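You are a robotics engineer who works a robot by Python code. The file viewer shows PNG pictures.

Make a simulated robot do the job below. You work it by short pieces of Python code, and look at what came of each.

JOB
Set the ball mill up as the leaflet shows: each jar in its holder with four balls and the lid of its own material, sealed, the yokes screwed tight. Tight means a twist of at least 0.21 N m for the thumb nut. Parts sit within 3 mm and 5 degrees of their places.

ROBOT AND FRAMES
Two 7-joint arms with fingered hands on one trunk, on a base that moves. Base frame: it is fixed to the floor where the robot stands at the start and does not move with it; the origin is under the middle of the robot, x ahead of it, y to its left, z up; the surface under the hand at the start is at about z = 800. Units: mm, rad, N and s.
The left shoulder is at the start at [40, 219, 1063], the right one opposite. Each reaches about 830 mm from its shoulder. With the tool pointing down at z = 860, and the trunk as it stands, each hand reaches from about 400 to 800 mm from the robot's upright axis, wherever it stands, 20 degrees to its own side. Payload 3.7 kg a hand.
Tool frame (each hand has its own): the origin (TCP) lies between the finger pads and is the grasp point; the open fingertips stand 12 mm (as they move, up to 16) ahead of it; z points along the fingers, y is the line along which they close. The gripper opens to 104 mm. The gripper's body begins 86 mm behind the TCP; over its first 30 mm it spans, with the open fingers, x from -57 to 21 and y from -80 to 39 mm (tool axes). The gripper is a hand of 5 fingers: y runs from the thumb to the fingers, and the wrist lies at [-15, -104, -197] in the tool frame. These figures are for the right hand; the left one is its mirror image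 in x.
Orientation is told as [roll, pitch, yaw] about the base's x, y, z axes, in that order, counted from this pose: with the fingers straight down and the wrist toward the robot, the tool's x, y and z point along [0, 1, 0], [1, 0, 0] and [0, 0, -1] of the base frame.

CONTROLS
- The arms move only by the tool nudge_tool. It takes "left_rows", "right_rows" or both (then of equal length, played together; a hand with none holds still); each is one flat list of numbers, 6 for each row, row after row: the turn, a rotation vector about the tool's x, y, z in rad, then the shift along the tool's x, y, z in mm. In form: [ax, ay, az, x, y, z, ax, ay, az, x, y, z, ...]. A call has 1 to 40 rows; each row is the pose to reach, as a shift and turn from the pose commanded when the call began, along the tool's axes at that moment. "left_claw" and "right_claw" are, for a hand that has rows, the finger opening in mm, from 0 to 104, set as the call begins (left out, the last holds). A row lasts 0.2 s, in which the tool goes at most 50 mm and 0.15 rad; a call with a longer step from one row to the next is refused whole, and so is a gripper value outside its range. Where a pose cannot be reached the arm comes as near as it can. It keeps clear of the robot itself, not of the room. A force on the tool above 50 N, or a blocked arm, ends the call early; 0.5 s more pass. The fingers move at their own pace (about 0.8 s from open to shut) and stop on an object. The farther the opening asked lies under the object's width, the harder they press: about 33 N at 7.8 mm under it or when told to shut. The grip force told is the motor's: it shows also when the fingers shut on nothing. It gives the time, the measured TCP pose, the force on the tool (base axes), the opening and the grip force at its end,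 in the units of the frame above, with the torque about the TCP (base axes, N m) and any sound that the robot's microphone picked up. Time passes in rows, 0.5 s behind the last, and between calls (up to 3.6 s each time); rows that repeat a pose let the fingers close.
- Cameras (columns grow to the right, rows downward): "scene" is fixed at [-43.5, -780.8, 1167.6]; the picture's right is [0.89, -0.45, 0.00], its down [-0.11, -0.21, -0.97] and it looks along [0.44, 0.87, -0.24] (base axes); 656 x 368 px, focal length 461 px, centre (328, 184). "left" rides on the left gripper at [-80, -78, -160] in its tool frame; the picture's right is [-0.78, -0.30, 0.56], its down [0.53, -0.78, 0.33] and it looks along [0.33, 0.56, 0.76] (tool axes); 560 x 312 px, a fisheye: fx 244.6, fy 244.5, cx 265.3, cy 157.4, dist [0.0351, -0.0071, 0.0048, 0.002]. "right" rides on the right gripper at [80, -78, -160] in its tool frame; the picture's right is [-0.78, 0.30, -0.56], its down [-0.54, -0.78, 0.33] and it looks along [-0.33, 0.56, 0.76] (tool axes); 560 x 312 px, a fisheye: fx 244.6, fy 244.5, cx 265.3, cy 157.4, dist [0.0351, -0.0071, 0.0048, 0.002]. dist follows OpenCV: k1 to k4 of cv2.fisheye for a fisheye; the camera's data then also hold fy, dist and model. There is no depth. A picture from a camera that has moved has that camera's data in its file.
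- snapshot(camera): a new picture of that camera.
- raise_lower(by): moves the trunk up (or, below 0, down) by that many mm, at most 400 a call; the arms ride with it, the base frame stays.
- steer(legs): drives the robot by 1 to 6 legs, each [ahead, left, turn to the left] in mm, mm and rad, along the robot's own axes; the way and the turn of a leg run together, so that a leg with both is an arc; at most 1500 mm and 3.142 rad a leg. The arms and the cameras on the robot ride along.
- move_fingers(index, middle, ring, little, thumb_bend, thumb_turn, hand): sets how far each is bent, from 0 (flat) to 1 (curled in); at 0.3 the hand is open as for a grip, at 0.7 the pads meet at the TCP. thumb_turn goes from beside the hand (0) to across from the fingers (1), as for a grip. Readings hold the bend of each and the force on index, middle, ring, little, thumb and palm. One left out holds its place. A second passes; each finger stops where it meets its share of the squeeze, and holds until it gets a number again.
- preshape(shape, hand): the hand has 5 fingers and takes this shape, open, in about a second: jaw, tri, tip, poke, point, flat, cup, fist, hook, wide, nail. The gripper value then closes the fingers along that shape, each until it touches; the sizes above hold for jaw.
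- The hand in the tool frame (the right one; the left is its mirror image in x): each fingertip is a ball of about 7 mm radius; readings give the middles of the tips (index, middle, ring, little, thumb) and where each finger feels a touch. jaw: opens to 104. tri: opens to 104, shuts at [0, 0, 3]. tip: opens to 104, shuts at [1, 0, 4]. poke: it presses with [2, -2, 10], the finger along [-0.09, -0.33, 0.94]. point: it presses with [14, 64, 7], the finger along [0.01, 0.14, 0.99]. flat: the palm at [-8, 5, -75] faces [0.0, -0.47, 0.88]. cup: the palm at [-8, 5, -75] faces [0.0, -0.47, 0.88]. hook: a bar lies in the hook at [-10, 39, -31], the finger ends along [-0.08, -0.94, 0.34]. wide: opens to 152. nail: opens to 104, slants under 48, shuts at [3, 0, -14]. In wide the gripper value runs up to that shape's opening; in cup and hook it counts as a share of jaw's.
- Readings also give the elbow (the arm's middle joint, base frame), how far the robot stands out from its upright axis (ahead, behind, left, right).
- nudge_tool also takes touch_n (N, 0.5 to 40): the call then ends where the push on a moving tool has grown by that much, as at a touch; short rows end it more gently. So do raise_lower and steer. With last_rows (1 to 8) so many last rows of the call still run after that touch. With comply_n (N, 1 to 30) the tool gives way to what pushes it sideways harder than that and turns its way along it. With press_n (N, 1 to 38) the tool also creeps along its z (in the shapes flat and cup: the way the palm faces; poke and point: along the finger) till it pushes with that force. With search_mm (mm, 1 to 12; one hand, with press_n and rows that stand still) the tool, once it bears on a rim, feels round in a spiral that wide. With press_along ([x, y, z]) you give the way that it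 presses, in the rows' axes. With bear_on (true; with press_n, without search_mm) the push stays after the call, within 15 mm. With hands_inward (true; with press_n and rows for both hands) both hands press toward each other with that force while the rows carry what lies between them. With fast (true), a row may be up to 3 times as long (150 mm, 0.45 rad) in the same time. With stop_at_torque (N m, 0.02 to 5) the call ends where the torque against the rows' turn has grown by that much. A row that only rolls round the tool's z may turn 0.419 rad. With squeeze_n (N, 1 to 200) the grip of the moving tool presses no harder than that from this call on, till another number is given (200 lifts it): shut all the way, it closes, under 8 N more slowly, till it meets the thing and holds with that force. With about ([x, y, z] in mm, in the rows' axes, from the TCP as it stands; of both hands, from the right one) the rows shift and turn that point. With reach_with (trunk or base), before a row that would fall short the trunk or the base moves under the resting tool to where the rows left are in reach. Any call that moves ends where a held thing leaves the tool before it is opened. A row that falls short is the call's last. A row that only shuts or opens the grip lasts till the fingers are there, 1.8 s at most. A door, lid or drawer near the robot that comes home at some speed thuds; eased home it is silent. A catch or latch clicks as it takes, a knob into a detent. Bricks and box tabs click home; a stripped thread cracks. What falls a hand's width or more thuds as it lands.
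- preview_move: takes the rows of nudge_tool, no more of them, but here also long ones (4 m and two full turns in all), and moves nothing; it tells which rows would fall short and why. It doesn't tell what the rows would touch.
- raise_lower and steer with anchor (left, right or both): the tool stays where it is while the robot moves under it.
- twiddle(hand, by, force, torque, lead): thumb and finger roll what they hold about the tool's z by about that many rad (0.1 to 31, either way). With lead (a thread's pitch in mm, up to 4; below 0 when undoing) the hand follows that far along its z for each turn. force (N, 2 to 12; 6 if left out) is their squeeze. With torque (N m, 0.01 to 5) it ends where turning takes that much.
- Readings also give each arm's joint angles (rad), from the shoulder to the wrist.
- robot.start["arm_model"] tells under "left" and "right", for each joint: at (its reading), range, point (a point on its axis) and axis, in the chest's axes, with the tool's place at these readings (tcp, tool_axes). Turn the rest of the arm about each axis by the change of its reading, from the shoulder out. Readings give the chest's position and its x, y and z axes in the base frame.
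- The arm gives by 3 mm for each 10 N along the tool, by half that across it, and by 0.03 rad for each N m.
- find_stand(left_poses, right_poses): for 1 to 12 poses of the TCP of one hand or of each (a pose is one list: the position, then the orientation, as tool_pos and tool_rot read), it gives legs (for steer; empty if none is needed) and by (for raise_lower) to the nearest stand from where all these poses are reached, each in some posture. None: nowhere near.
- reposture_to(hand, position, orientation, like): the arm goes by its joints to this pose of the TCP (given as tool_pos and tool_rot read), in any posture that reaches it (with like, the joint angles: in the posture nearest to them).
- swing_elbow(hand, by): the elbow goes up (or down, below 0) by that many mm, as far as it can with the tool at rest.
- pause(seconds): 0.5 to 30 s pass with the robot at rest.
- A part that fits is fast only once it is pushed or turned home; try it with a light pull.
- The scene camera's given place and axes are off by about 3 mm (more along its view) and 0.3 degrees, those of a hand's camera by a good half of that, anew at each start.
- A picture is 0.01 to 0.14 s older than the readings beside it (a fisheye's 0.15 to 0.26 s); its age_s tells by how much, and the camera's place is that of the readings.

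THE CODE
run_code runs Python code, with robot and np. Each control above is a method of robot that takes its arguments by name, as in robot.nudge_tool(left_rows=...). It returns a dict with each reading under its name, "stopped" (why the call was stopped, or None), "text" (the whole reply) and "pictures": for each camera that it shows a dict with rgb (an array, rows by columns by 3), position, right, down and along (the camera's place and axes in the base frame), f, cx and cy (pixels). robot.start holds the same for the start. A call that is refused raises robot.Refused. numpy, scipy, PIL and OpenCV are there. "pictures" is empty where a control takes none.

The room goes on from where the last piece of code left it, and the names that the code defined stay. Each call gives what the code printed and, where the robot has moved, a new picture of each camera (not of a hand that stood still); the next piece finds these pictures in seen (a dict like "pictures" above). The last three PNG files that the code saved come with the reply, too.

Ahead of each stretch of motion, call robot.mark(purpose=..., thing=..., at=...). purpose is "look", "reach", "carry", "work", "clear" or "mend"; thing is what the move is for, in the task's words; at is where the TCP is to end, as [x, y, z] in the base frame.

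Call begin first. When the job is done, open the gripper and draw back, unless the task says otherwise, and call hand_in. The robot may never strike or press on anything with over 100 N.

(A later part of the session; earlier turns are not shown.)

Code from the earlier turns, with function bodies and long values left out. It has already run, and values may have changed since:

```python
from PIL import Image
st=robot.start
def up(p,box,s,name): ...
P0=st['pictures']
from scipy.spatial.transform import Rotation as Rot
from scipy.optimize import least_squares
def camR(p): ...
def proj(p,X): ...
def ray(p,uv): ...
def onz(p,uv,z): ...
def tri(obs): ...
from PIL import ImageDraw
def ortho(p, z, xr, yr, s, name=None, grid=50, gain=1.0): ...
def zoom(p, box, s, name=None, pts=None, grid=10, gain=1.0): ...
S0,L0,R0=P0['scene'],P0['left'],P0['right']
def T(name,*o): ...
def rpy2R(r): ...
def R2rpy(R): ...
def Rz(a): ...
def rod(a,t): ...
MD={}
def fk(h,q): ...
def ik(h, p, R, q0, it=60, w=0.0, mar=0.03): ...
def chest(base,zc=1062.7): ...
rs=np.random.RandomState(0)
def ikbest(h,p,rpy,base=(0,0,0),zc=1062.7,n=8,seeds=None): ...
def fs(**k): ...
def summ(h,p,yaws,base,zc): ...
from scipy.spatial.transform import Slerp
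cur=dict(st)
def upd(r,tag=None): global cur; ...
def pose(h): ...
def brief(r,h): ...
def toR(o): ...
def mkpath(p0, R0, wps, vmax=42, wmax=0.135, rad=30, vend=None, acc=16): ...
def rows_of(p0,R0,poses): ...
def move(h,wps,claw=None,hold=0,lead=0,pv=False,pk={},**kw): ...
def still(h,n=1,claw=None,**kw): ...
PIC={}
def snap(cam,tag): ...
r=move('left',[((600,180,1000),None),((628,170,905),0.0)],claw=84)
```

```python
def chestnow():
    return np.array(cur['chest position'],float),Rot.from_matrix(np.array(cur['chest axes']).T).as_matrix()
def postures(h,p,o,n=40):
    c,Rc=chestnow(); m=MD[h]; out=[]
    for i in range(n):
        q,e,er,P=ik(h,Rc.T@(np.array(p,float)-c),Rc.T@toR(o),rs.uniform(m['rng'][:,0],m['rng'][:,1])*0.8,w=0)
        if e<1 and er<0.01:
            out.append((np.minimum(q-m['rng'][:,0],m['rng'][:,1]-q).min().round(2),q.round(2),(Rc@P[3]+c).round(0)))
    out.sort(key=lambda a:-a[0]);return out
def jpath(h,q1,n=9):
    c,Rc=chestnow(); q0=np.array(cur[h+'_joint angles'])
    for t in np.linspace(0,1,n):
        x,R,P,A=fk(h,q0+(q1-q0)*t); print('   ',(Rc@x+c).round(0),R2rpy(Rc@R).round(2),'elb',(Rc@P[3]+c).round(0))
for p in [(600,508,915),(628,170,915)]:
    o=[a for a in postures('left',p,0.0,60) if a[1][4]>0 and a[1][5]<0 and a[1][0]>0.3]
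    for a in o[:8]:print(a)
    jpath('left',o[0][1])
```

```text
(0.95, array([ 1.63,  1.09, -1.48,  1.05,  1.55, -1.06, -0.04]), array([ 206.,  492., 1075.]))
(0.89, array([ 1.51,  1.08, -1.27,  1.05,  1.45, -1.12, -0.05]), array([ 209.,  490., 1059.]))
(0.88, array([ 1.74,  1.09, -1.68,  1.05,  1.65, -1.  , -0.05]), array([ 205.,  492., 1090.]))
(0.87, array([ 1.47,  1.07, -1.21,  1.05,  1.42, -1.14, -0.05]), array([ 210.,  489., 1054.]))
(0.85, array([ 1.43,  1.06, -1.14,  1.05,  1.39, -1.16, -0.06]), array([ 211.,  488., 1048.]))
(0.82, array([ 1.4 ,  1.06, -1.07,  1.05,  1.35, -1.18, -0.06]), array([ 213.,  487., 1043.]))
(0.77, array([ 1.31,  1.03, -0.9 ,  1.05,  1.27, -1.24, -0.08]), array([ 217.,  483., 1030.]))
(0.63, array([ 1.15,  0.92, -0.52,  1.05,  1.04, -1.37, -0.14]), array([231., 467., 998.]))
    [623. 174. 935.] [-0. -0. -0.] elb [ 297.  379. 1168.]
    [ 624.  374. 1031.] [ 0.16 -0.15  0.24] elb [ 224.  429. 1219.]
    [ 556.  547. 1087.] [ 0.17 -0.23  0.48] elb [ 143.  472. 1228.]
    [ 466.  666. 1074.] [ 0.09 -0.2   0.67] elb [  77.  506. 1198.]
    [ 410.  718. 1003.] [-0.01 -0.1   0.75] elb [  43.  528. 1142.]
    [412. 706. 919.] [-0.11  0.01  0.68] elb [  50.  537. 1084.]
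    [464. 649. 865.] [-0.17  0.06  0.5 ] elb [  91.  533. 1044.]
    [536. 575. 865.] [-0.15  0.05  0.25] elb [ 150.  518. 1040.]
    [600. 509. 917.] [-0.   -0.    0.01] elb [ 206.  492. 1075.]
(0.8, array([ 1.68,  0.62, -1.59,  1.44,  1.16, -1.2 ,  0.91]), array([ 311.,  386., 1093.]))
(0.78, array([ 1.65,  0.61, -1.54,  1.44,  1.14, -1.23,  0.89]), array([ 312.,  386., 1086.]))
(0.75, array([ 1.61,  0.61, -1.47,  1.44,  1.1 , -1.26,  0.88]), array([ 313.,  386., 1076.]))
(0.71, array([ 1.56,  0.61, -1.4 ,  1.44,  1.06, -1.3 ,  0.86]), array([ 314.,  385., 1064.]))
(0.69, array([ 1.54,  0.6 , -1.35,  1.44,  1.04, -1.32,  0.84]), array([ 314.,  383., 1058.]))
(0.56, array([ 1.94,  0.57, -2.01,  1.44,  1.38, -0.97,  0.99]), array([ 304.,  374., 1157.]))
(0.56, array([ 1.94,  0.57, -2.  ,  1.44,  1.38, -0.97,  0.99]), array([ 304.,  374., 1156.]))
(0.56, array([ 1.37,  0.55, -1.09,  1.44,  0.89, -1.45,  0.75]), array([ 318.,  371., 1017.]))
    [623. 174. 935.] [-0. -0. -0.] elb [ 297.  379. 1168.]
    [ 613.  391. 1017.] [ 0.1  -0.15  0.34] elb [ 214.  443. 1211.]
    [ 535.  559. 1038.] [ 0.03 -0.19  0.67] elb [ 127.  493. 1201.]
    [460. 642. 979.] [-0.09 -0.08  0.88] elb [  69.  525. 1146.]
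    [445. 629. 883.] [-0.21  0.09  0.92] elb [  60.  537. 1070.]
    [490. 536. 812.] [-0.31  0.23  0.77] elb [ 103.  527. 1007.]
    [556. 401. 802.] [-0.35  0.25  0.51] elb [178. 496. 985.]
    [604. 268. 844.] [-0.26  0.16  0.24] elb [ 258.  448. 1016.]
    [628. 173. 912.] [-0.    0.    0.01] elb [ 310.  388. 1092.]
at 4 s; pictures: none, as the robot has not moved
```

```python
def track(h,poses,q0=None,w=0.05,base=None):
    c,Rc=chestnow() if base is None else base
    q=np.array(cur[h+'_joint angles'] if q0 is None else q0,float); out=[]
    for p,R in poses:
        q,e,er,P=ik(h,Rc.T@(p-c),Rc.T@R,q,it=14,w=w,mar=0.0); out.append((q,e,er,Rc@P[3]+c))
    return out
def jp2(h,q0,q1,n=7):
    c,Rc=chestnow()
    for t in np.linspace(0,1,n):
        x,R,P,A=fk(h,q0+(q1-q0)*t); print('   ',(Rc@x+c).round(0),R2rpy(Rc@R).round(2),'elb',(Rc@P[3]+c).round(0))
qT=np.array([1.51,1.08,-1.27,1.05,1.45,-1.12,-0.05])
for tgt in [(560,480,1030),(500,560,1030)]:
    ps=mkpath(*pose('left'),[((610,230,1020),None),(tgt,0.0)])
    tr=track('left',ps); print(tgt,tr[-1])
    jp2('left',tr[-1][0],qT)
    move('left',[((610,230,1020),None),(tgt,0.0)],pv=True)
```

```text
(560, 480, 1030) (array([-0.76092758,  2.07612223,  0.86956248,  1.2206116 ,  1.86388765, -1.0823876 ,  0.05348563]), 1.2860860321438599e-06, 4.11363105986042e-09, array([ 166.70050156,  489.80559822, 1175.32235932]))
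    [ 560.  480. 1030.] [ 0. -0.  0.] elb [ 167.  490. 1175.]
    [ 491.  606. 1038.] [ 0.01 -0.05  0.24] elb [ 101.  515. 1163.]
    [434. 674. 991.] [-0.06 -0.04  0.39] elb [  62.  532. 1121.]
    [425. 679. 920.] [-0.15  0.01  0.42] elb [  61.  537. 1069.]
    [466. 636. 869.] [-0.2   0.05  0.33] elb [  96.  531. 1031.]
    [534. 571. 865.] [-0.16  0.04  0.17] elb [ 152.  515. 1025.]
    [600. 510. 917.] [ 0. -0.  0.] elb [ 208.  490. 1059.]
11 rows: every row is in reach
left fingertips at the last pose, as now bent (base frame): [[605.0, 470.0, 1028.0], [605.0, 488.0, 1028.0], [548.0, 504.0, 1087.0], [547.0, 515.0, 1093.0], [505.0, 479.0, 1027.0]]
(500, 560, 1030) (array([-0.60348354,  1.89460894,  0.80414164,  1.19356813,  1.85137312, -1.18606541, -0.14740966]), 1.1514494741827435e-06, 3.4100883207856083e-09, array([ 118.66292445,  515.78146547, 1149.8789096 ]))
    [ 500.  560. 1030.] [ 0. -0.  0.] elb [ 119.  516. 1150.]
    [ 448.  637. 1005.] [-0.04 -0.01  0.19] elb [  76.  530. 1125.]
    [422. 668. 951.] [-0.11  0.01  0.29] elb [  60.  536. 1084.]
    [435. 655. 894.] [-0.19  0.04  0.3 ] elb [  73.  535. 1044.]
    [482. 612. 861.] [-0.21  0.06  0.23] elb [ 111.  527. 1020.]
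    [543. 557. 868.] [-0.15  0.04  0.12] elb [ 161.  512. 1024.]
    [600. 510. 917.] [ 0. -0.  0.] elb [ 208.  490. 1059.]
13 rows: every row is in reach
left fingertips at the last pose, as now bent (base frame): [[544.0, 550.0, 1028.0], [545.0, 568.0, 1028.0], [488.0, 584.0, 1087.0], [487.0, 595.0, 1093.0], [445.0, 559.0, 1027.0]]
at 4 s; pictures: scene
```

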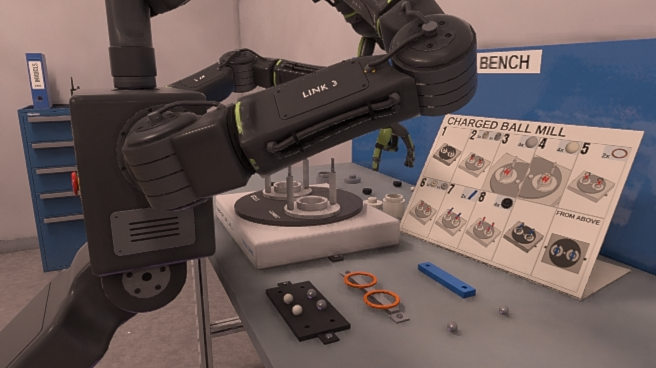

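```python
La=snap('left','La')
robot.mark(purpose='mend',thing='arm posture for reaching the steel jar',at=[600,508,990])
r=move('left',[((600,240,1020),None),((500,570,1020),0.0)])
o=[a for a in postures('left',(600,508,990),0.0,60) if a[1][4]>0 and a[1][5]<0 and a[1][0]>0.3]
print(o[:4]); qT=o[0][1]
jp2('left',np.array(cur['left_joint angles']),qT)
Lb=snap('left','Lb')
```

```text
t 7.6 stop None | left [496.3, 568.0, 1019.9] [0.005, -0.001, 0.005] F [0.9, 0.2, 0.6] T [0.03, 0.03, 0.0] w 86.6 g 0.0
   ff [0.1, 0.1, 0.1, 0.1, 0.0, 0.1] q [-0.745, 1.845, 1.016, 1.201, 1.754, -1.23, -0.14] elb [118.1, 520.8, 1130.0] chest [1.7, 1.3, 1062.0]
   >> left joints allow a turn about the tool's z of: [0.698, -2.269]
   err [-3.7 -2.  -0.1] [ 0.005 -0.001  0.005] 14 rows
[(0.85, array([ 1.9 ,  1.02, -1.69,  0.95,  1.67, -1.16, -0.08]), array([ 213.,  480., 1119.])), (0.8, array([ 1.82,  1.03, -1.54,  0.95,  1.58, -1.2 , -0.08]), array([ 216.,  481., 1108.])), (0.66, array([ 1.58,  0.99, -1.05,  0.95,  1.31, -1.35, -0.1 ]), array([ 229.,  475., 1073.])), (0.66, array([ 1.58,  0.99, -1.05,  0.95,  1.31, -1.35, -0.1 ]), array([ 229.,  475., 1073.]))]
    [ 496.  566. 1023.] [ 0.01 -0.    0.  ] elb [ 118.  521. 1130.]
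    [439. 642. 997.] [-0.07 -0.01  0.2 ] elb [  73.  533. 1108.]
    [417. 662. 936.] [-0.19  0.03  0.3 ] elb [  60.  537. 1067.]
    [444. 632. 881.] [-0.3   0.07  0.27] elb [  84.  533. 1030.]
    [503. 574. 866.] [-0.33  0.08  0.17] elb [ 133.  521. 1022.]
    [563. 522. 903.] [-0.23  0.05  0.05] elb [ 185.  503. 1052.]
    [601. 505. 989.] [-0.01  0.   -0.  ] elb [ 214.  480. 1119.]
at 8 s; pictures: scene, left
```

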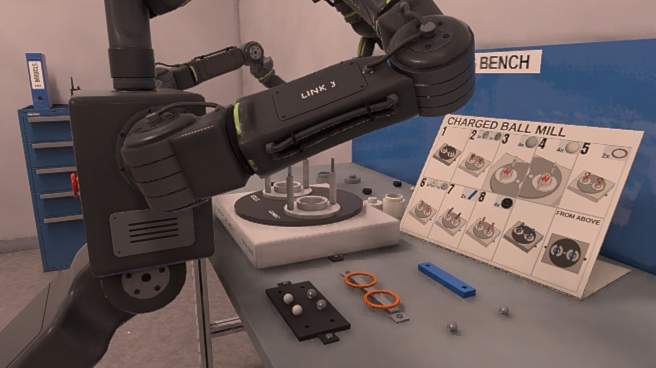

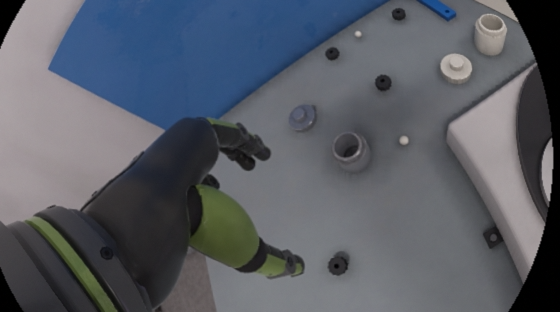

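```python
q0=np.array(cur['left_joint angles']); c,Rc=chestnow()
res=[]
for a in postures('left',(600,508,975),0.0,150):
    if not(a[1][4]>0 and a[1][5]<0 and a[1][1]<1.57): continue
    X=np.array([Rc@fk('left',q0+(a[1]-q0)*t)[0]+c for t in np.linspace(0,1,15)])
    res.append((X[:,2].min().round(),X[:,1].max().round(),X[:,0].min().round(),a))
res.sort(key=lambda a:a[3][1][0])
for x in res:print(x)
```

```text
(865.0, 721.0, 373.0, (0.34, array([ 1.24,  0.65,  0.01,  0.98,  0.52, -1.67, -0.36]), array([ 286.,  412., 1000.])))
(865.0, 721.0, 373.0, (0.34, array([ 1.24,  0.65,  0.01,  0.98,  0.52, -1.67, -0.35]), array([ 286.,  412., 1000.])))
(871.0, 709.0, 382.0, (0.39, array([ 1.25,  0.73, -0.16,  0.98,  0.69, -1.62, -0.28]), array([ 273.,  429., 1006.])))
(872.0, 711.0, 381.0, (0.38, array([ 1.25,  0.73, -0.15,  0.98,  0.68, -1.62, -0.29]), array([ 274.,  428., 1005.])))
(870.0, 713.0, 379.0, (0.37, array([ 1.25,  0.7 , -0.1 ,  0.98,  0.63, -1.64, -0.31]), array([ 277.,  423., 1003.])))
(860.0, 728.0, 366.0, (0.31, array([ 1.25,  0.59,  0.12,  0.98,  0.4 , -1.7 , -0.41]), array([295., 399., 998.])))
(857.0, 733.0, 363.0, (0.3, array([ 1.25,  0.56,  0.18,  0.98,  0.34, -1.71, -0.44]), array([300., 392., 997.])))
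(857.0, 734.0, 362.0, (0.3, array([ 1.25,  0.56,  0.19,  0.98,  0.33, -1.71, -0.45]), array([300., 391., 997.])))
(874.0, 701.0, 388.0, (0.44, array([ 1.27,  0.8 , -0.32,  0.98,  0.83, -1.57, -0.23]), array([ 261.,  443., 1014.])))
(877.0, 704.0, 387.0, (0.43, array([ 1.27,  0.79, -0.28,  0.98,  0.79, -1.58, -0.24]), array([ 264.,  440., 1012.])))
(876.0, 699.0, 390.0, (0.46, array([ 1.28,  0.82, -0.37,  0.98,  0.87, -1.55, -0.21]), array([ 258.,  447., 1017.])))
(850.0, 748.0, 352.0, (0.27, array([ 1.28,  0.47,  0.35,  0.98,  0.14, -1.73, -0.54]), array([ 314.,  370., 1000.])))
(879.0, 699.0, 391.0, (0.46, array([ 1.29,  0.83, -0.38,  0.98,  0.88, -1.55, -0.21]), array([ 257.,  448., 1018.])))
(877.0, 696.0, 393.0, (0.49, array([ 1.3 ,  0.85, -0.45,  0.98,  0.93, -1.52, -0.19]), array([ 253.,  453., 1023.])))
(877.0, 696.0, 393.0, (0.49, array([ 1.3 ,  0.85, -0.45,  0.98,  0.93, -1.52, -0.19]), array([ 253.,  453., 1022.])))
(878.0, 696.0, 393.0, (0.48, array([ 1.3 ,  0.85, -0.44,  0.98,  0.92, -1.53, -0.19]), array([ 254.,  452., 1022.])))
(881.0, 693.0, 396.0, (0.51, array([ 1.32,  0.88, -0.51,  0.98,  0.98, -1.5 , -0.17]), array([ 249.,  457., 1027.])))
(880.0, 693.0, 396.0, (0.51, array([ 1.32,  0.88, -0.52,  0.98,  0.99, -1.5 , -0.17]), array([ 249.,  457., 1028.])))
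(881.0, 694.0, 396.0, (0.5, array([ 1.32,  0.87, -0.5 ,  0.98,  0.97, -1.5 , -0.18]), array([ 250.,  456., 1026.])))
(880.0, 691.0, 398.0, (0.53, array([ 1.34,  0.89, -0.57,  0.98,  1.02, -1.48, -0.16]), array([ 246.,  460., 1031.])))
(880.0, 691.0, 398.0, (0.53, array([ 1.34,  0.89, -0.57,  0.98,  1.02, -1.48, -0.16]), array([ 246.,  460., 1031.])))
(881.0, 690.0, 398.0, (0.54, array([ 1.35,  0.9 , -0.6 ,  0.98,  1.04, -1.47, -0.15]), array([ 245.,  462., 1033.])))
(883.0, 690.0, 399.0, (0.54, array([ 1.35,  0.9 , -0.59,  0.98,  1.04, -1.47, -0.15]), array([ 245.,  461., 1033.])))
(884.0, 687.0, 402.0, (0.57, array([ 1.39,  0.93, -0.7 ,  0.98,  1.11, -1.43, -0.13]), array([ 239.,  467., 1041.])))
(883.0, 683.0, 404.0, (0.61, array([ 1.43,  0.96, -0.81,  0.98,  1.18, -1.4 , -0.12]), array([ 235.,  471., 1048.])))
(884.0, 683.0, 405.0, (0.62, array([ 1.45,  0.97, -0.85,  0.98,  1.2 , -1.38, -0.11]), array([ 233.,  472., 1051.])))
(882.0, 681.0, 406.0, (0.64, array([ 1.46,  0.98, -0.89,  0.98,  1.23, -1.37, -0.11]), array([ 231.,  474., 1054.])))
(883.0, 679.0, 408.0, (0.66, array([ 1.5 ,  0.99, -0.96,  0.98,  1.27, -1.35, -0.1 ]), array([ 229.,  476., 1059.])))
(882.0, 679.0, 408.0, (0.66, array([ 1.5 ,  0.99, -0.97,  0.98,  1.28, -1.34, -0.1 ]), array([ 228.,  476., 1061.])))
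(880.0, 674.0, 412.0, (0.73, array([ 1.6 ,  1.02, -1.17,  0.98,  1.39, -1.28, -0.08]), array([ 222.,  480., 1075.])))
(878.0, 672.0, 412.0, (0.74, array([ 1.63,  1.03, -1.23,  0.98,  1.42, -1.27, -0.08]), array([ 220.,  481., 1079.])))
(878.0, 672.0, 413.0, (0.75, array([ 1.64,  1.03, -1.25,  0.98,  1.43, -1.26, -0.08]), array([ 220.,  482., 1081.])))
(876.0, 670.0, 415.0, (0.78, array([ 1.7 ,  1.04, -1.36,  0.98,  1.49, -1.22, -0.07]), array([ 217.,  483., 1089.])))
(873.0, 668.0, 415.0, (0.8, array([ 1.72,  1.04, -1.41,  0.98,  1.52, -1.21, -0.07]), array([ 216.,  483., 1092.])))
(869.0, 666.0, 416.0, (0.82, array([ 1.77,  1.04, -1.5 ,  0.98,  1.56, -1.19, -0.07]), array([ 214.,  483., 1098.])))
(862.0, 661.0, 420.0, (0.84, array([ 1.89,  1.04, -1.72,  0.98,  1.68, -1.12, -0.08]), array([ 210.,  483., 1115.])))
(859.0, 660.0, 421.0, (0.79, array([ 1.92,  1.04, -1.78,  0.98,  1.71, -1.1 , -0.08]), array([ 210.,  483., 1119.])))
(856.0, 659.0, 421.0, (0.75, array([ 1.94,  1.03, -1.82,  0.98,  1.73, -1.09, -0.08]), array([ 209.,  482., 1122.])))
(838.0, 650.0, 423.0, (0.41, array([ 2.11,  0.99, -2.16,  0.98,  1.94, -0.99, -0.11]), array([ 207.,  477., 1149.])))
(823.0, 642.0, 425.0, (0.18, array([ 2.21,  0.95, -2.39,  0.98,  2.11, -0.92, -0.16]), array([ 207.,  469., 1168.])))
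at 8 s; pictures: none, as the robot has not moved
```

```python
try:
    r=robot.reposture_to(hand='left',position=[600,508,975],orientation=[0,0,0],like=[1.45,0.97,-0.85,0.98,1.2,-1.38,-0.11]); upd(r); brief(r,'left')
except robot.Refused as e: print('refused',e)
```

```text
t 12.3 stop None | left [600.6, 507.8, 975.2] [-0.006, 0.001, 0.001] F [-0.2, -0.2, -0.6] T [0.02, -0.02, 0.01] w 86.6 g 0.1
   ff [0.0, 0.0, 0.0, 0.0, 0.1, 0.0] q [1.417, 0.953, -0.775, 0.979, 1.162, -1.414, -0.119] elb [234.2, 469.5, 1046.1] chest [2.0, 0.3, 1061.6]
at 12 s; pictures: scene, left
```

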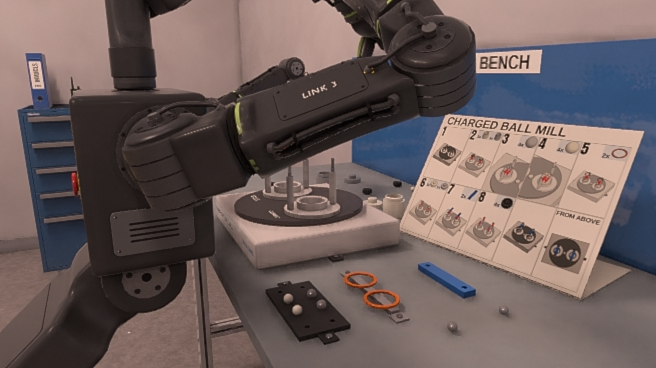

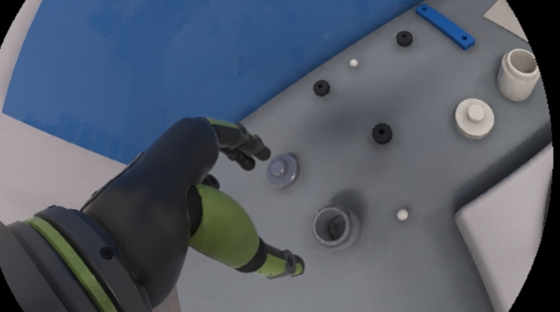

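```python
Lc=snap('left','Lc')
for t in('L0','La','Lb','Lc','R0'):
    p=PIC[t]; print(t,(p['tR'].T@(p['position']-p['tp'])).round(2),(camR(p)@p['tR']).round(4).ravel())
def sheet(items,name,half=14,s=9,cols=5,gain=1.3):
    # items: (tag, X or uv, label, pts)
    tiles=[]
    for it in items:
        p=PIC[it[0]]; x=np.array(it[1],float); uv=proj(p,x) if len(x)==3 else x
        hf=it[4] if len(it)>4 else half
        u,v=np.round(uv); sc=s*half/hf
        im=zoom(p,(u-hf,v-hf,u+hf,v+hf),sc,grid=5 if hf<20 else 10,gain=gain,pts=it[3] if len(it)>3 else None)
        ImageDraw.Draw(im).text((30,im.height-12),it[0]+' '+it[2],fill=(0,255,255)); tiles.append(im)
    w=int(2*half*s); rows=(len(tiles)+cols-1)//cols
    S=Image.new('RGB',(w*min(cols,len(tiles)),w*rows))
    for i,t in enumerate(tiles): S.paste(t.crop((0,0,w-2,w-2)),((i%cols)*w,(i//cols)*w))
    S.save(name)
zoom(Lc,(255,130,425,265),8,'a.png',gain=1.5)
zoom(Lc,(305,0,545,150),6,'b.png',gain=1.3)
zoom(La,(245,85,375,260),7,'c.png',gain=1.3)
```

```text
L0 [ -80.08  -75.83 -162.15] [-0.7771 -0.2931  0.5571  0.5327 -0.7776  0.3339  0.3354  0.5562  0.7604]
La [ -80.38  -77.01 -161.59] [-0.7766 -0.297   0.5557  0.5349 -0.7767  0.3325  0.333   0.5555  0.762 ]
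Lb [ -80.52  -76.45 -160.18] [-0.7764 -0.2957  0.5565  0.5347 -0.7767  0.3332  0.3336  0.5562  0.7611]
Lc [ -79.29  -77.34 -160.35] [-0.7766 -0.2949  0.5569  0.534  -0.777   0.3332  0.3344  0.556   0.7609]
R0 [  79.44  -78.72 -159.62] [-0.7755  0.2956 -0.5579 -0.5349 -0.7771  0.3318 -0.3354  0.5557  0.7608]
at 12 s; pictures: a.png, b.png, c.png
```

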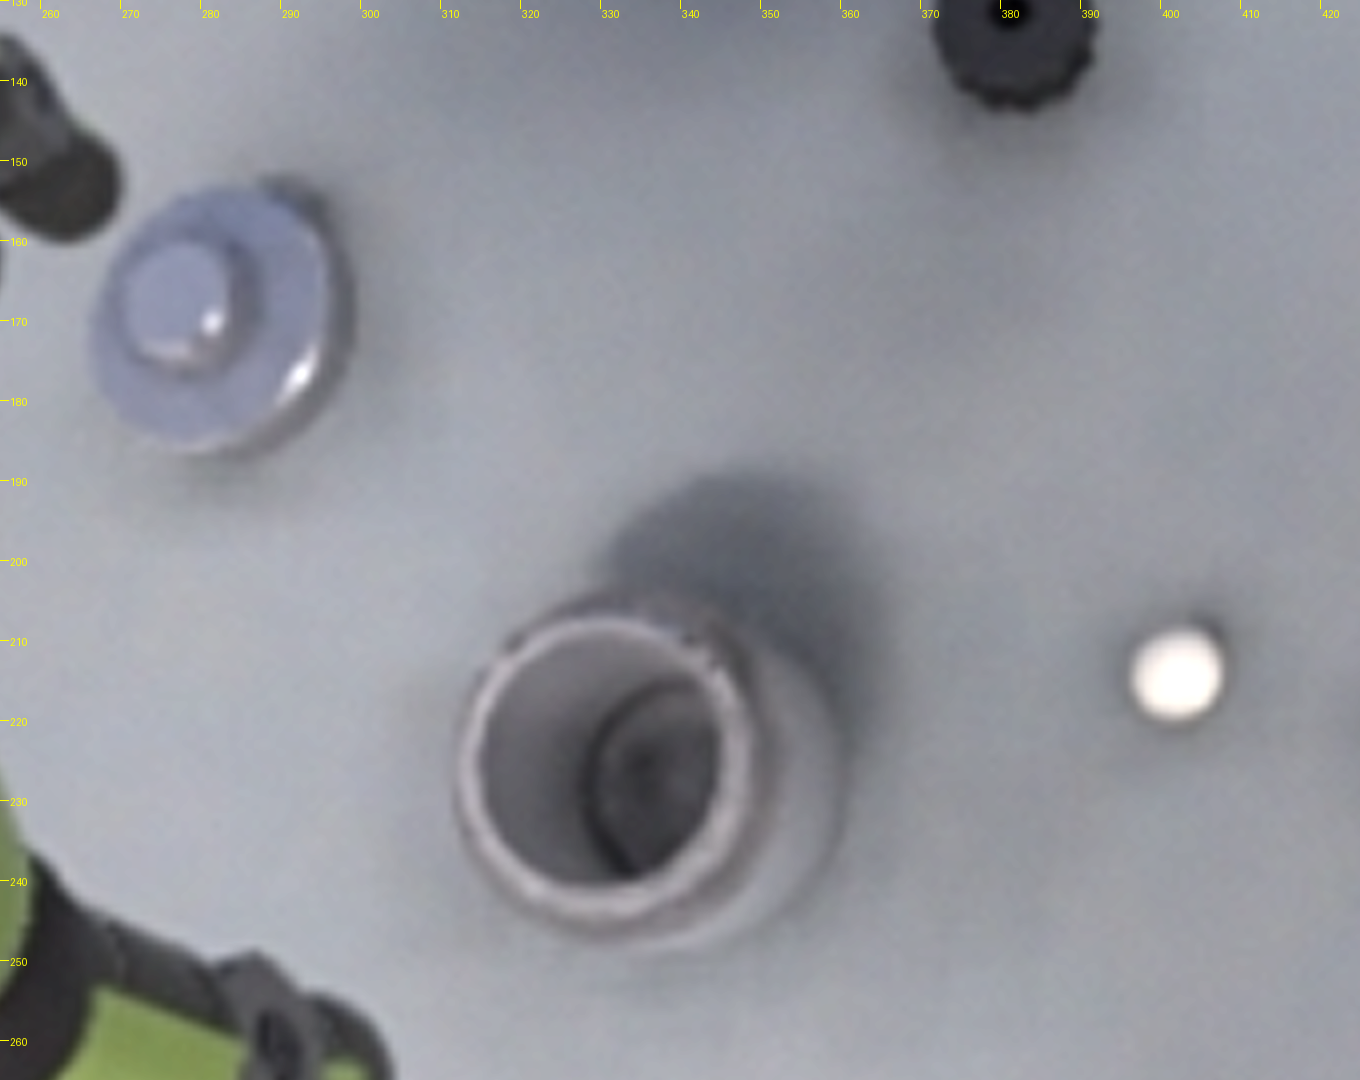

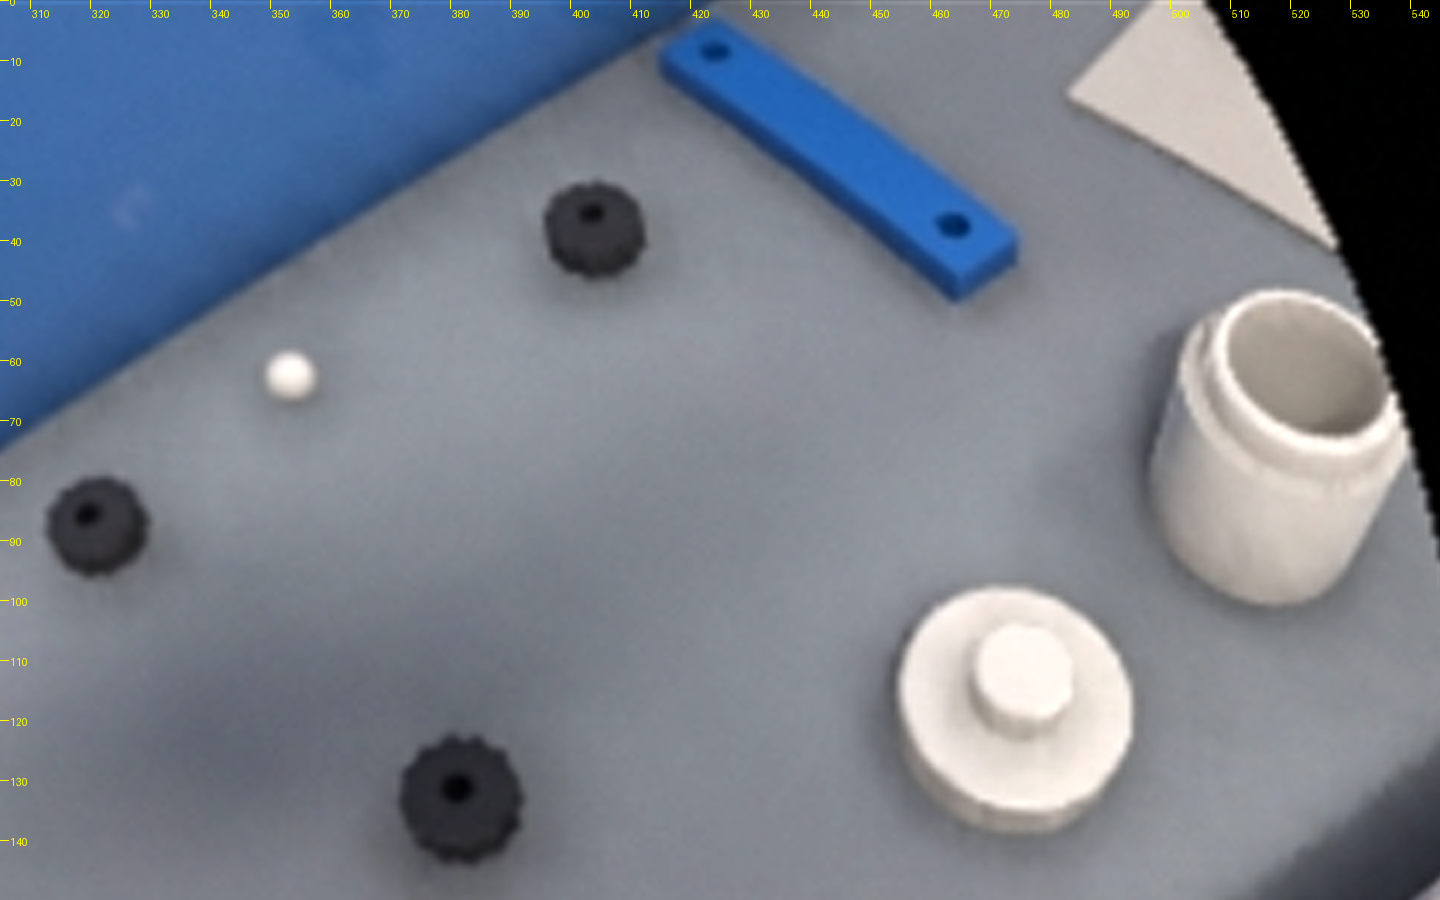

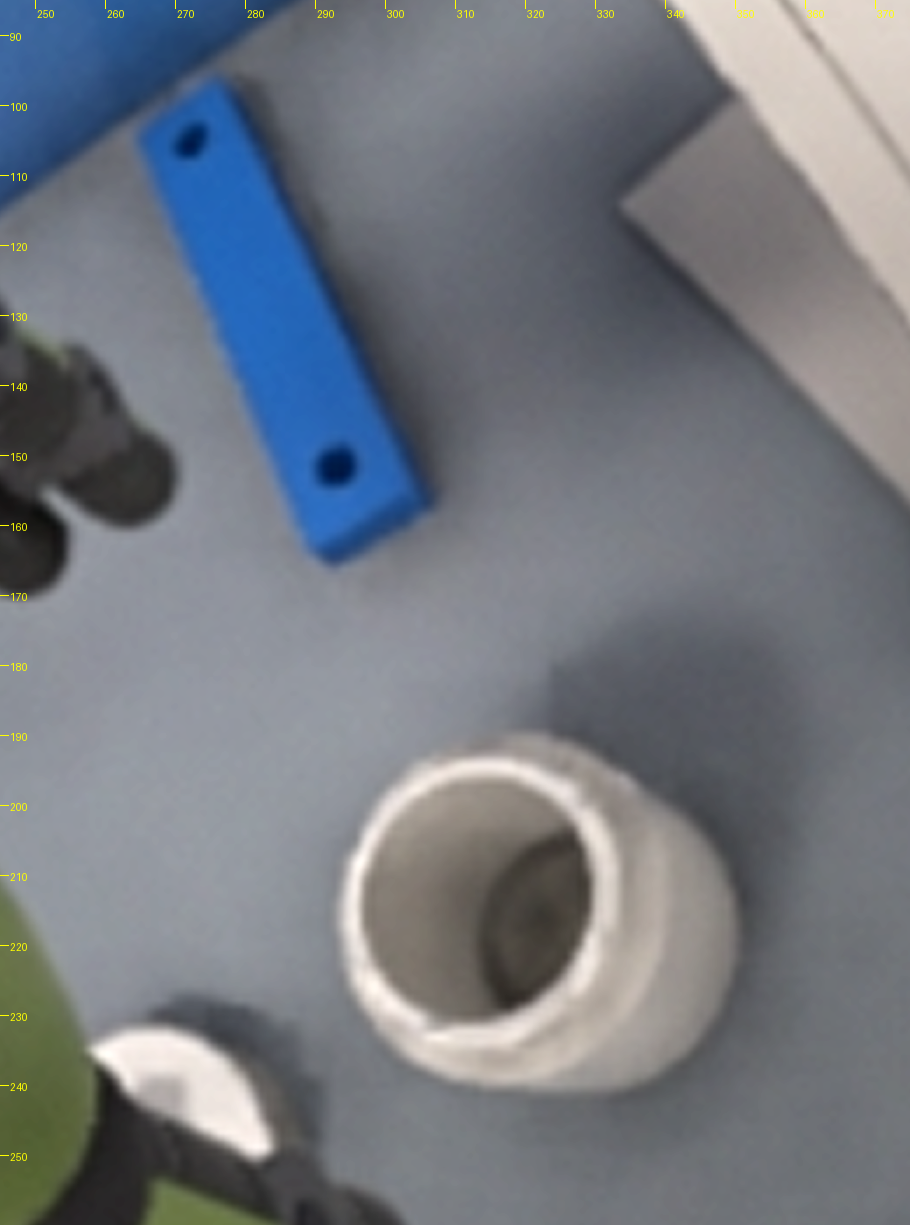

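```python
from scipy.ndimage import map_coordinates, gaussian_filter, gaussian_filter1d
DEL={c:np.zeros(6) for c in('left','right','scene')}
def raw(p):
    if 'p0' not in p:
        p['p0']=np.array(p['position'],float); U,_,V=np.linalg.svd(camR(p)); p['R0']=U@V
def applyd(p,d=None):
    raw(p); d=DEL[p['cam']] if d is None else d
    p['position']=p['p0']+p['R0'].T@d[:3]; R=Rot.from_rotvec(d[3:]).as_matrix().T@p['R0']
    p['right'],p['down'],p['along']=R; return p
for p in PIC.values(): applyd(p)
def chan(p,ch):
    a=p['rgb'].astype(float)
    if ch=='g': return a.mean(2)
    if ch=='blue': return a[...,2]-a[...,0]
    if ch=='red': return a[...,0]-a[...,2]
def fitc(p,C,r,pol,sph=False,ch='g',win=None,arc=None,fixr=False,n=72,it=3,ax=None,ret=False):
    # pol=+1: brighter outside
    C=np.array(C,float); img=gaussian_filter(chan(p,ch),0.5)
    if sph or ax is not None:
        d=(C-p['position']) if sph else np.array(ax,float); d=d/np.linalg.norm(d); e1=np.cross(d,[0,1.,0.01]); e1/=np.linalg.norm(e1); e2=np.cross(d,e1)
    else: e1=np.array([1.,0,0]);e2=np.array([0,1.,0])
    an=np.linspace(0,2*np.pi,n,endpoint=False) if arc is None else np.linspace(arc[0],arc[1],n)
    mm=np.linalg.norm(C-p['position'])/p['f']; w=win or max(2.0*mm,2.0); w=min(w,r*0.9)
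    for k in range(it):
        D=np.cos(an)[:,None]*e1+np.sin(an)[:,None]*e2; t=np.linspace(-w,w,41)
        uv=proj(p,C+D[:,None,:]*(r+t)[None,:,None])
        I=map_coordinates(img,[uv[...,1],uv[...,0]],order=3,mode='nearest')
        G=gaussian_filter1d(np.gradient(I,axis=1),1.0,axis=1); G=G*pol if pol else np.abs(G)
        j=np.clip(G.argmax(1),1,39); i=np.arange(len(an)); a,b,c=G[i,j-1],G[i,j],G[i,j+1]
        tt=t[j]+np.clip(0.5*(a-c)/(a-2*b+c-1e-9),-1,1)*(t[1]-t[0])
        ok=(j>1)&(j<39)&(b>0.25*np.percentile(b,75))&(uv[:,20,0]>1)&(uv[:,20,0]<img.shape[1]-2)&(uv[:,20,1]>1)&(uv[:,20,1]<img.shape[0]-2)
        if ok.sum()<8: return None
        xy=np.c_[np.cos(an),np.sin(an)][ok]*(r+tt[ok])[:,None]
        f=(lambda x:np.hypot(*(xy-x[:2]).T)-r) if fixr else (lambda x:np.hypot(*(xy-x[:2]).T)-x[2])
        s=least_squares(f,[0,0] if fixr else [0,0,r],loss='cauchy',f_scale=0.25*mm)
        E=C+xy[:,:1]*e1+xy[:,1:]*e2
        C=C+s.x[0]*e1+s.x[1]*e2; r=r if fixr else s.x[2]; w=min(max(w*0.7,1.3*mm),w)
    return dict(C=C,r=r,uv=proj(p,C),res=np.median(np.abs(s.fun)),n=ok.mean(),E=E)
FE={ # name: centre, r, polarity, sphere
 'nutA':([682.3,388.6,815],3.3,1,0),'nutB':([805,251.7,815],3.3,1,0),'nutC':(onz(Lc,(319.4,85.6),815),3.3,1,0),'nutD':([453,602,815],3.3,1,0),
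 'bfar':([826,351,808],8,-1,1),'bmid':([572,426,808],8,-1,1),'y2f':([837,171,810],3.8,1,0),'y2n':([736,173,810],3.8,1,0),
 'cjar':([628,170,854],19,1,0),'sjar':([600,508,854],19,1,0),'y1l':([489.5,-141.6,810],3.8,1,0),'y1r':([487,-242,810],3.8,1,0)}
FE={k:[np.array(v[0],float)]+list(v[1:]) for k,v in FE.items()}
VIS={'L0':['nutA','nutB','nutD','bfar','bmid','y2f','y2n','cjar','y1l','y1r'],'La':['y2f','y2n','cjar'],'Lb':['nutA','nutB','nutC','nutD','bfar','bmid','y2n','cjar','sjar'],
 'Lc':['nutA','nutB','nutC','bfar','bmid','y2f','y2n','cjar','sjar'],'R0':['nutA','nutB','bfar','bmid','y2f','y2n','cjar','y1l','y1r']}
OBS={}; items=[]
for t,ns in VIS.items():
    for nm in ns:
        C,r,pol,sp=FE[nm]; f=fitc(PIC[t],C,r,pol,sph=sp,it=4)
        if f is None: print(t,nm,'fail');continue
        OBS[(t,nm)]=f['uv']; print(t,nm,f['C'].round(1),round(f['r'],1),round(f['res'],2),round(f['n'],2))
        items.append((t,f['uv'],nm,np.vstack([f['E'][::3],f['C']]),20 if r>10 else 9))
sheet(items,'a.png',half=10,s=9,cols=8)
```

```text
L0 nutA [685. 390. 815.] 3.5 0.21 1.0
L0 nutB [809.1 252.1 815. ] 3.7 0.31 0.86
L0 nutD [451.3 606.9 815. ] 3.4 0.23 1.0
L0 bfar [827.5 351.5 809.4] 5.5 0.26 1.0
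L0 bmid [572.3 425.6 807.9] 5.5 0.19 1.0
L0 y2f [839.5 171.2 810. ] 4.7 0.19 1.0
L0 y2n [739.9 173.7 810. ] 3.8 0.16 1.0
L0 cjar [629.4 170.5 854. ] 18.6 0.33 0.96
L0 y1l [ 490.1 -144.2  810. ] 4.2 0.11 1.0
L0 y1r [ 487.2 -244.4  810. ] 4.1 0.33 1.0
La y2f [836.6 170.8 810. ] 4.5 0.28 1.0
La y2n [735.4 173.6 810. ] 4.3 0.16 1.0
La cjar [626.2 170.1 854. ] 19.3 0.1 0.99
Lb nutA [681.7 386.3 815. ] 3.5 0.12 1.0
Lb nutB [804.3 248.2 815. ] 3.6 0.13 1.0
Lb nutC [818.7 421.7 815. ] 3.5 0.18 1.0
Lb nutD [448.7 603.8 815. ] 3.5 0.13 1.0
Lb bfar [824.7 348.  807.7] 6.2 0.17 1.0
Lb bmid [569.2 421.7 807.6] 6.8 0.09 1.0
Lb y2n [735.  170.5 810. ] 4.3 0.13 1.0
Lb cjar [625.3 169.9 854. ] 18.9 0.18 0.94
Lb sjar [600.6 507.1 854. ] 18.7 0.89 0.33
Lc nutA [681.1 388.5 815. ] 3.5 0.11 1.0
Lc nutB [805.1 249.7 815. ] 3.6 0.12 1.0
Lc nutC [818.7 424.4 815. ] 3.8 0.09 1.0
Lc bfar [825.2 350.3 807.4] 6.4 0.1 1.0
Lc bmid [568.9 423.4 807.6] 6.8 0.17 1.0
Lc y2f [836.5 169.8 810. ] 4.5 0.14 1.0
Lc y2n [735.5 172.4 810. ] 4.6 0.11 1.0
Lc cjar [626.3 171.4 854. ] 19.1 0.09 0.89
Lc sjar [598.3 508.3 854. ] 18.1 0.27 0.51
R0 nutA [680.7 388.7 815. ] 3.6 0.17 0.82
R0 nutB [802.3 251.6 815. ] 3.2 0.13 0.81
R0 bfar [823.5 352.5 806.5] 5.8 0.15 1.0
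R0 bmid [569.7 425.1 806.1] 6.0 0.2 1.0
R0 y2f [833.8 171.8 810. ] 3.8 0.25 1.0
R0 y2n [733.9 174.4 810. ] 4.0 0.19 1.0
R0 cjar [625.3 170.2 854. ] 18.2 0.17 1.0
R0 y1l [ 488.2 -141.3  810. ] 3.9 0.13 1.0
R0 y1r [ 485.7 -241.6  810. ] 3.7 0.08 1.0
at 12 s; pictures: a.png
```

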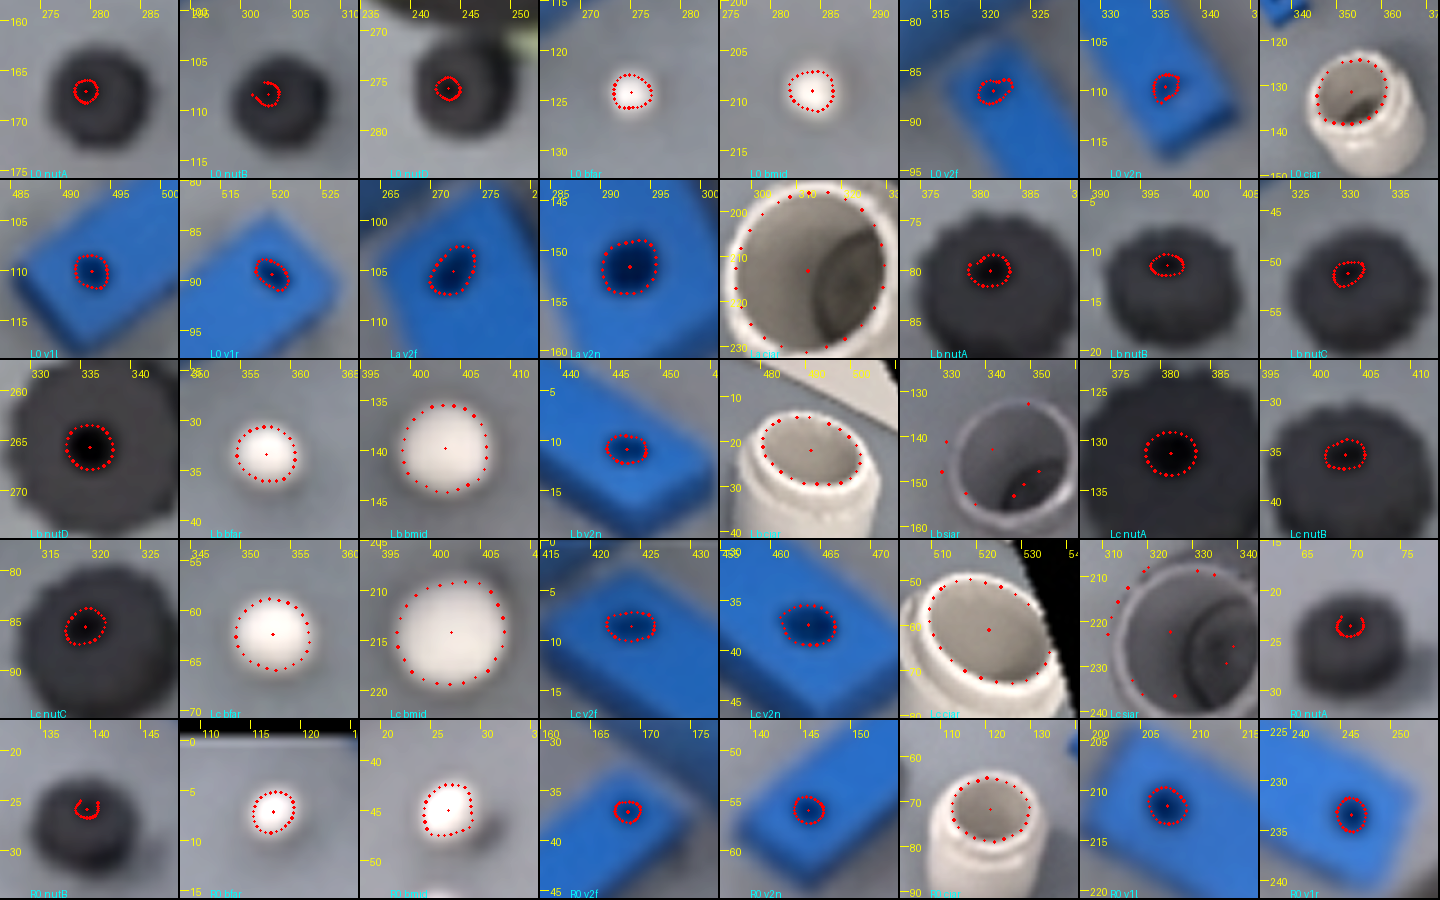

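```python
for t,uv in (('Lc',(330.3,225)),('Lb',(346.5,145.3))):
    f=fitc(PIC[t],onz(PIC[t],uv,854),19,1); print(f['C'],f['r'],f['res'],f['n']); OBS[(t,'sjar')]=f['uv']
man={'sCf':{'S0':(332.1,157.7),'L0':(435,175),'R0':(71.4,142.3)},'hC':{'S0':(311.8,199.5),'L0':(445,212.6),'R0':(59.8,191.3)},
'hS':{'S0':(287.2,184),'L0':(367.2,253.6)},'hub':{'L0':(406.6,234.8),'R0':(26.2,163.5)},'cjar':{'S0':(393.8,195.4)},'bfar':{'S0':(412,188)},
'y1l':{'S0':(427.3,265)},'y1r':{'S0':(463.8,286.8)},'sb1':{'S0':(452,326),'R0':(260.2,286.2)},'scr':{'S0':(399.2,315.5),'R0':(229.1,297.5)},
'clid':{'S0':(372.1,197.8),'L0':(325.3,158.7),'R0':(87,59.3),'Lc':(475.6,111.3)},'slid':{'S0':(352.3,174.8),'L0':(232.5,183.7),'Lc':(276.8,167.5)},
'ring1':{'S0':(360,279.2),'R0':(176.8,273.8),'L0':(531.3,161.3)},'ring2':{'S0':(381.3,298.7),'R0':(210.2,291.2)},
'shCf':{'S0':(332.2,171.7),'L0':(433.5,180),'R0':(73.3,150.5)},'shCn':{'S0':(289.3,176),'L0':(464.2,236.2),'R0':(28.3,212.3)}}
SIG={}
for nm,d in man.items():
    for t,uv in d.items(): OBS[(t,nm)]=np.array(uv); SIG[(t,nm)]=0.35
PT={}; ZPRI={}
def bundle(pp=(0.15,0.0004),show=True):
    names=sorted({n for t,n in OBS}); names=[n for n in names if sum(1 for k in OBS if k[1]==n)>=2]
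    keys=[k for k in OBS if k[1] in names]; tags=sorted({k[0] for k in keys}); cams=['left','right','scene']
    X0=np.array([PT[n] if n in PT else tri([(PIC[t],OBS[(t,m)]) for t,m in keys if m==n])[0] for n in names])
    by={t:([names.index(k[1]) for k in keys if k[0]==t],np.array([OBS[k] for k in keys if k[0]==t]),np.array([SIG.get(k,0.2) for k in keys if k[0]==t])) for t in tags}
    sg=np.array([[1.2]*3+[0.003]*3,[1.2]*3+[0.003]*3,[3,3,4]+[0.005]*3]); sp=np.array([pp[0]]*3+[pp[1]]*3)
    def un(x): return x[:18].reshape(3,6)*sg,x[18:18+6*len(tags)].reshape(-1,6)*sp,x[18+6*len(tags):].reshape(-1,3)
    def f(x):
        D,E,X=un(x); out=[x[:18+6*len(tags)]]
        for i,t in enumerate(tags):
            p=applyd(PIC[t],D[cams.index(PIC[t]['cam'])]+E[i]); ix,uv,s=by[t]
            out.append(((proj(p,X[ix])-uv)/s[:,None]).ravel())
        out.append(np.array([(X[names.index(n),2]-z)/s for n,(z,s) in ZPRI.items() if n in names]))
        return np.concatenate(out)
    x0=np.r_[(np.array([DEL[c] for c in cams])/sg).ravel(),np.zeros(6*len(tags)),X0.ravel()]
    s=least_squares(f,x0,loss='soft_l1',f_scale=2.0,max_nfev=25); D,E,X=un(s.x)
    cov=np.linalg.inv(s.jac.T@s.jac); sd=np.sqrt(np.diag(cov))
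    for i,c in enumerate(cams): DEL[c]=D[i]; print(c,D[i,:3].round(2),D[i,3:].round(4),'+-',(sd[6*i:6*i+6]*sg[i]).round(4))
    for p in PIC.values(): applyd(p)
    sdX=sd[18+6*len(tags):].reshape(-1,3)
    for i,n in enumerate(names):
        PT[n]=X[i]
        if show is True or (show and n in show): print(n,X[i].round(1),'+-',sdX[i].round(1),{t:(proj(PIC[t],X[i])-OBS[(t,m)]).round(1).tolist() for t,m in keys if m==n})
bundle()
```

```text
[592.98813224 504.48422273 854.        ] 19.268393193877035 0.13539928754101815 1.0
[593.44192164 502.85521286 854.        ] 19.060537974297496 0.19712213380464405 1.0
left [0.07 0.51 1.93] [-0.0058  0.0041 -0.0003] +- [0.9629 0.9861 1.121  0.0011 0.0012 0.0009]
right [ 1.11  0.64 -1.2 ] [-0.0014 -0.0011 -0.0016] +- [1.0767 0.9701 1.0535 0.0015 0.0018 0.0012]
scene [ 2.21 -0.65  2.33] [-0.0034 -0.0041  0.0059] +- [1.7977 2.3049 2.9374 0.002  0.0016 0.0031]
bfar [820.7 351.3 806.9] +- [1.3 1.2 1.4] {'L0': [0.2, 0.2], 'Lb': [-0.6, 0.0], 'Lc': [0.4, -0.1], 'R0': [0.0, 0.1], 'S0': [-0.0, -0.1]}
bmid [566.8 423.5 808.1] +- [1.1 1.1 1.3] {'L0': [0.3, -0.0], 'Lb': [-0.5, 0.0], 'Lc': [0.3, 0.0], 'R0': [-0.1, -0.1]}
cjar [625.5 170.9 851.3] +- [1.1 1.1 1.1] {'L0': [0.2, 0.2], 'La': [-0.1, -0.2], 'Lb': [-0.5, -0.2], 'Lc': [0.4, 0.1], 'R0': [-0.1, -0.0], 'S0': [-0.3, 0.1]}
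clid [620.9 266.  822.3] +- [1.2 1.2 1.3] {'S0': [0.1, -0.0], 'L0': [-0.0, 0.3], 'R0': [0.3, -0.0], 'Lc': [0.4, 0.1]}
hC [363.1 104.6 891.5] +- [1.1 1.2 1.5] {'S0': [-0.1, 0.3], 'L0': [0.7, -0.0], 'R0': [-0.3, -0.4]}
hS [369.4 264.5 891.5] +- [1.2 1.3 1.7] {'S0': [-0.1, 0.0], 'L0': [0.1, 0.0]}
hub [366.7 185.2 871.8] +- [1.1 1.3 2.4] {'L0': [0.1, -0.0], 'R0': [-0.1, 0.1]}
nutA [678.6 388.8 814.6] +- [1.2 1.1 1.4] {'L0': [0.2, 0.1], 'Lb': [-0.5, 0.1], 'Lc': [0.4, -0.2], 'R0': [-0.2, 0.0]}
nutB [801.3 251.7 814.2] +- [1.2 1.2 1.3] {'L0': [0.4, 0.1], 'Lb': [-0.6, -0.1], 'Lc': [0.3, 0.1], 'R0': [-0.0, -0.1]}
nutC [811.1 424.8 817.4] +- [3.2 1.2 3.3] {'Lb': [-0.6, -0.0], 'Lc': [0.4, 0.0]}
nutD [446.8 603.8 815.6] +- [1.2 1.3 2.3] {'L0': [0.1, -0.1], 'Lb': [-0.4, 0.0]}
ring1 [ 344.3 -136.4  809.6] +- [1.2 1.2 1.5] {'S0': [0.1, -0.0], 'R0': [0.0, 0.2], 'L0': [-0.0, 0.2]}
ring2 [ 338.5 -213.1  809.3] +- [1.2 1.3 1.6] {'S0': [0.0, 0.0], 'R0': [-0.0, 0.0]}
sCf [413.7 102.7 980.5] +- [1.1 1.1 1.4] {'S0': [0.4, 0.1], 'L0': [0.4, 0.1], 'R0': [-0.3, -0.1]}
sb1 [ 387.8 -323.5  805.7] +- [1.3 1.5 1.7] {'S0': [-0.1, 0.1], 'R0': [0.1, -0.1]}
scr [ 340.  -260.6  803.2] +- [1.3 1.4 1.6] {'S0': [0.0, -0.0], 'R0': [-0.0, 0.1]}
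shCf [413.9 103.8 949.8] +- [1.1 1.1 1.4] {'S0': [0.2, -0.2], 'L0': [0.1, 0.5], 'R0': [0.2, 0.1]}
shCn [313.3 107.6 950.5] +- [1.  1.1 1.5] {'S0': [-0.0, -0.3], 'L0': [-0.2, 0.4], 'R0': [0.4, 0.2]}
sjar [590.8 504.  854.1] +- [1.2 1.1 1.7] {'Lb': [-0.5, -0.0], 'Lc': [0.3, 0.0]}
slid [720.3 552.8 818.9] +- [1.7 1.5 2.2] {'S0': [-0.2, 0.2], 'L0': [-0.4, -0.1], 'Lc': [0.5, -0.0]}
y1l [ 486.8 -142.8  809.8] +- [1.2 1.1 1.5] {'L0': [0.1, 0.2], 'R0': [0.1, 0.0], 'S0': [-0.1, -0.0]}
y1r [ 484.3 -243.   809.9] +- [1.2 1.3 1.6] {'L0': [0.2, 0.1], 'R0': [-0.0, 0.0], 'S0': [-0.0, 0.0]}
y2f [833.5 171.6 808.2] +- [1.2 1.2 1.3] {'L0': [0.2, -0.1], 'La': [-0.2, 0.0], 'Lc': [0.3, 0.1], 'R0': [0.1, 0.1]}
y2n [733. 174. 809.] +- [1.1 1.1 1.2] {'L0': [0.4, 0.3], 'La': [-0.2, -0.1], 'Lb': [-0.6, -0.1], 'Lc': [0.4, 0.0], 'R0': [0.1, 0.0]}
at 12 s; pictures: none, as the robot has not moved
```

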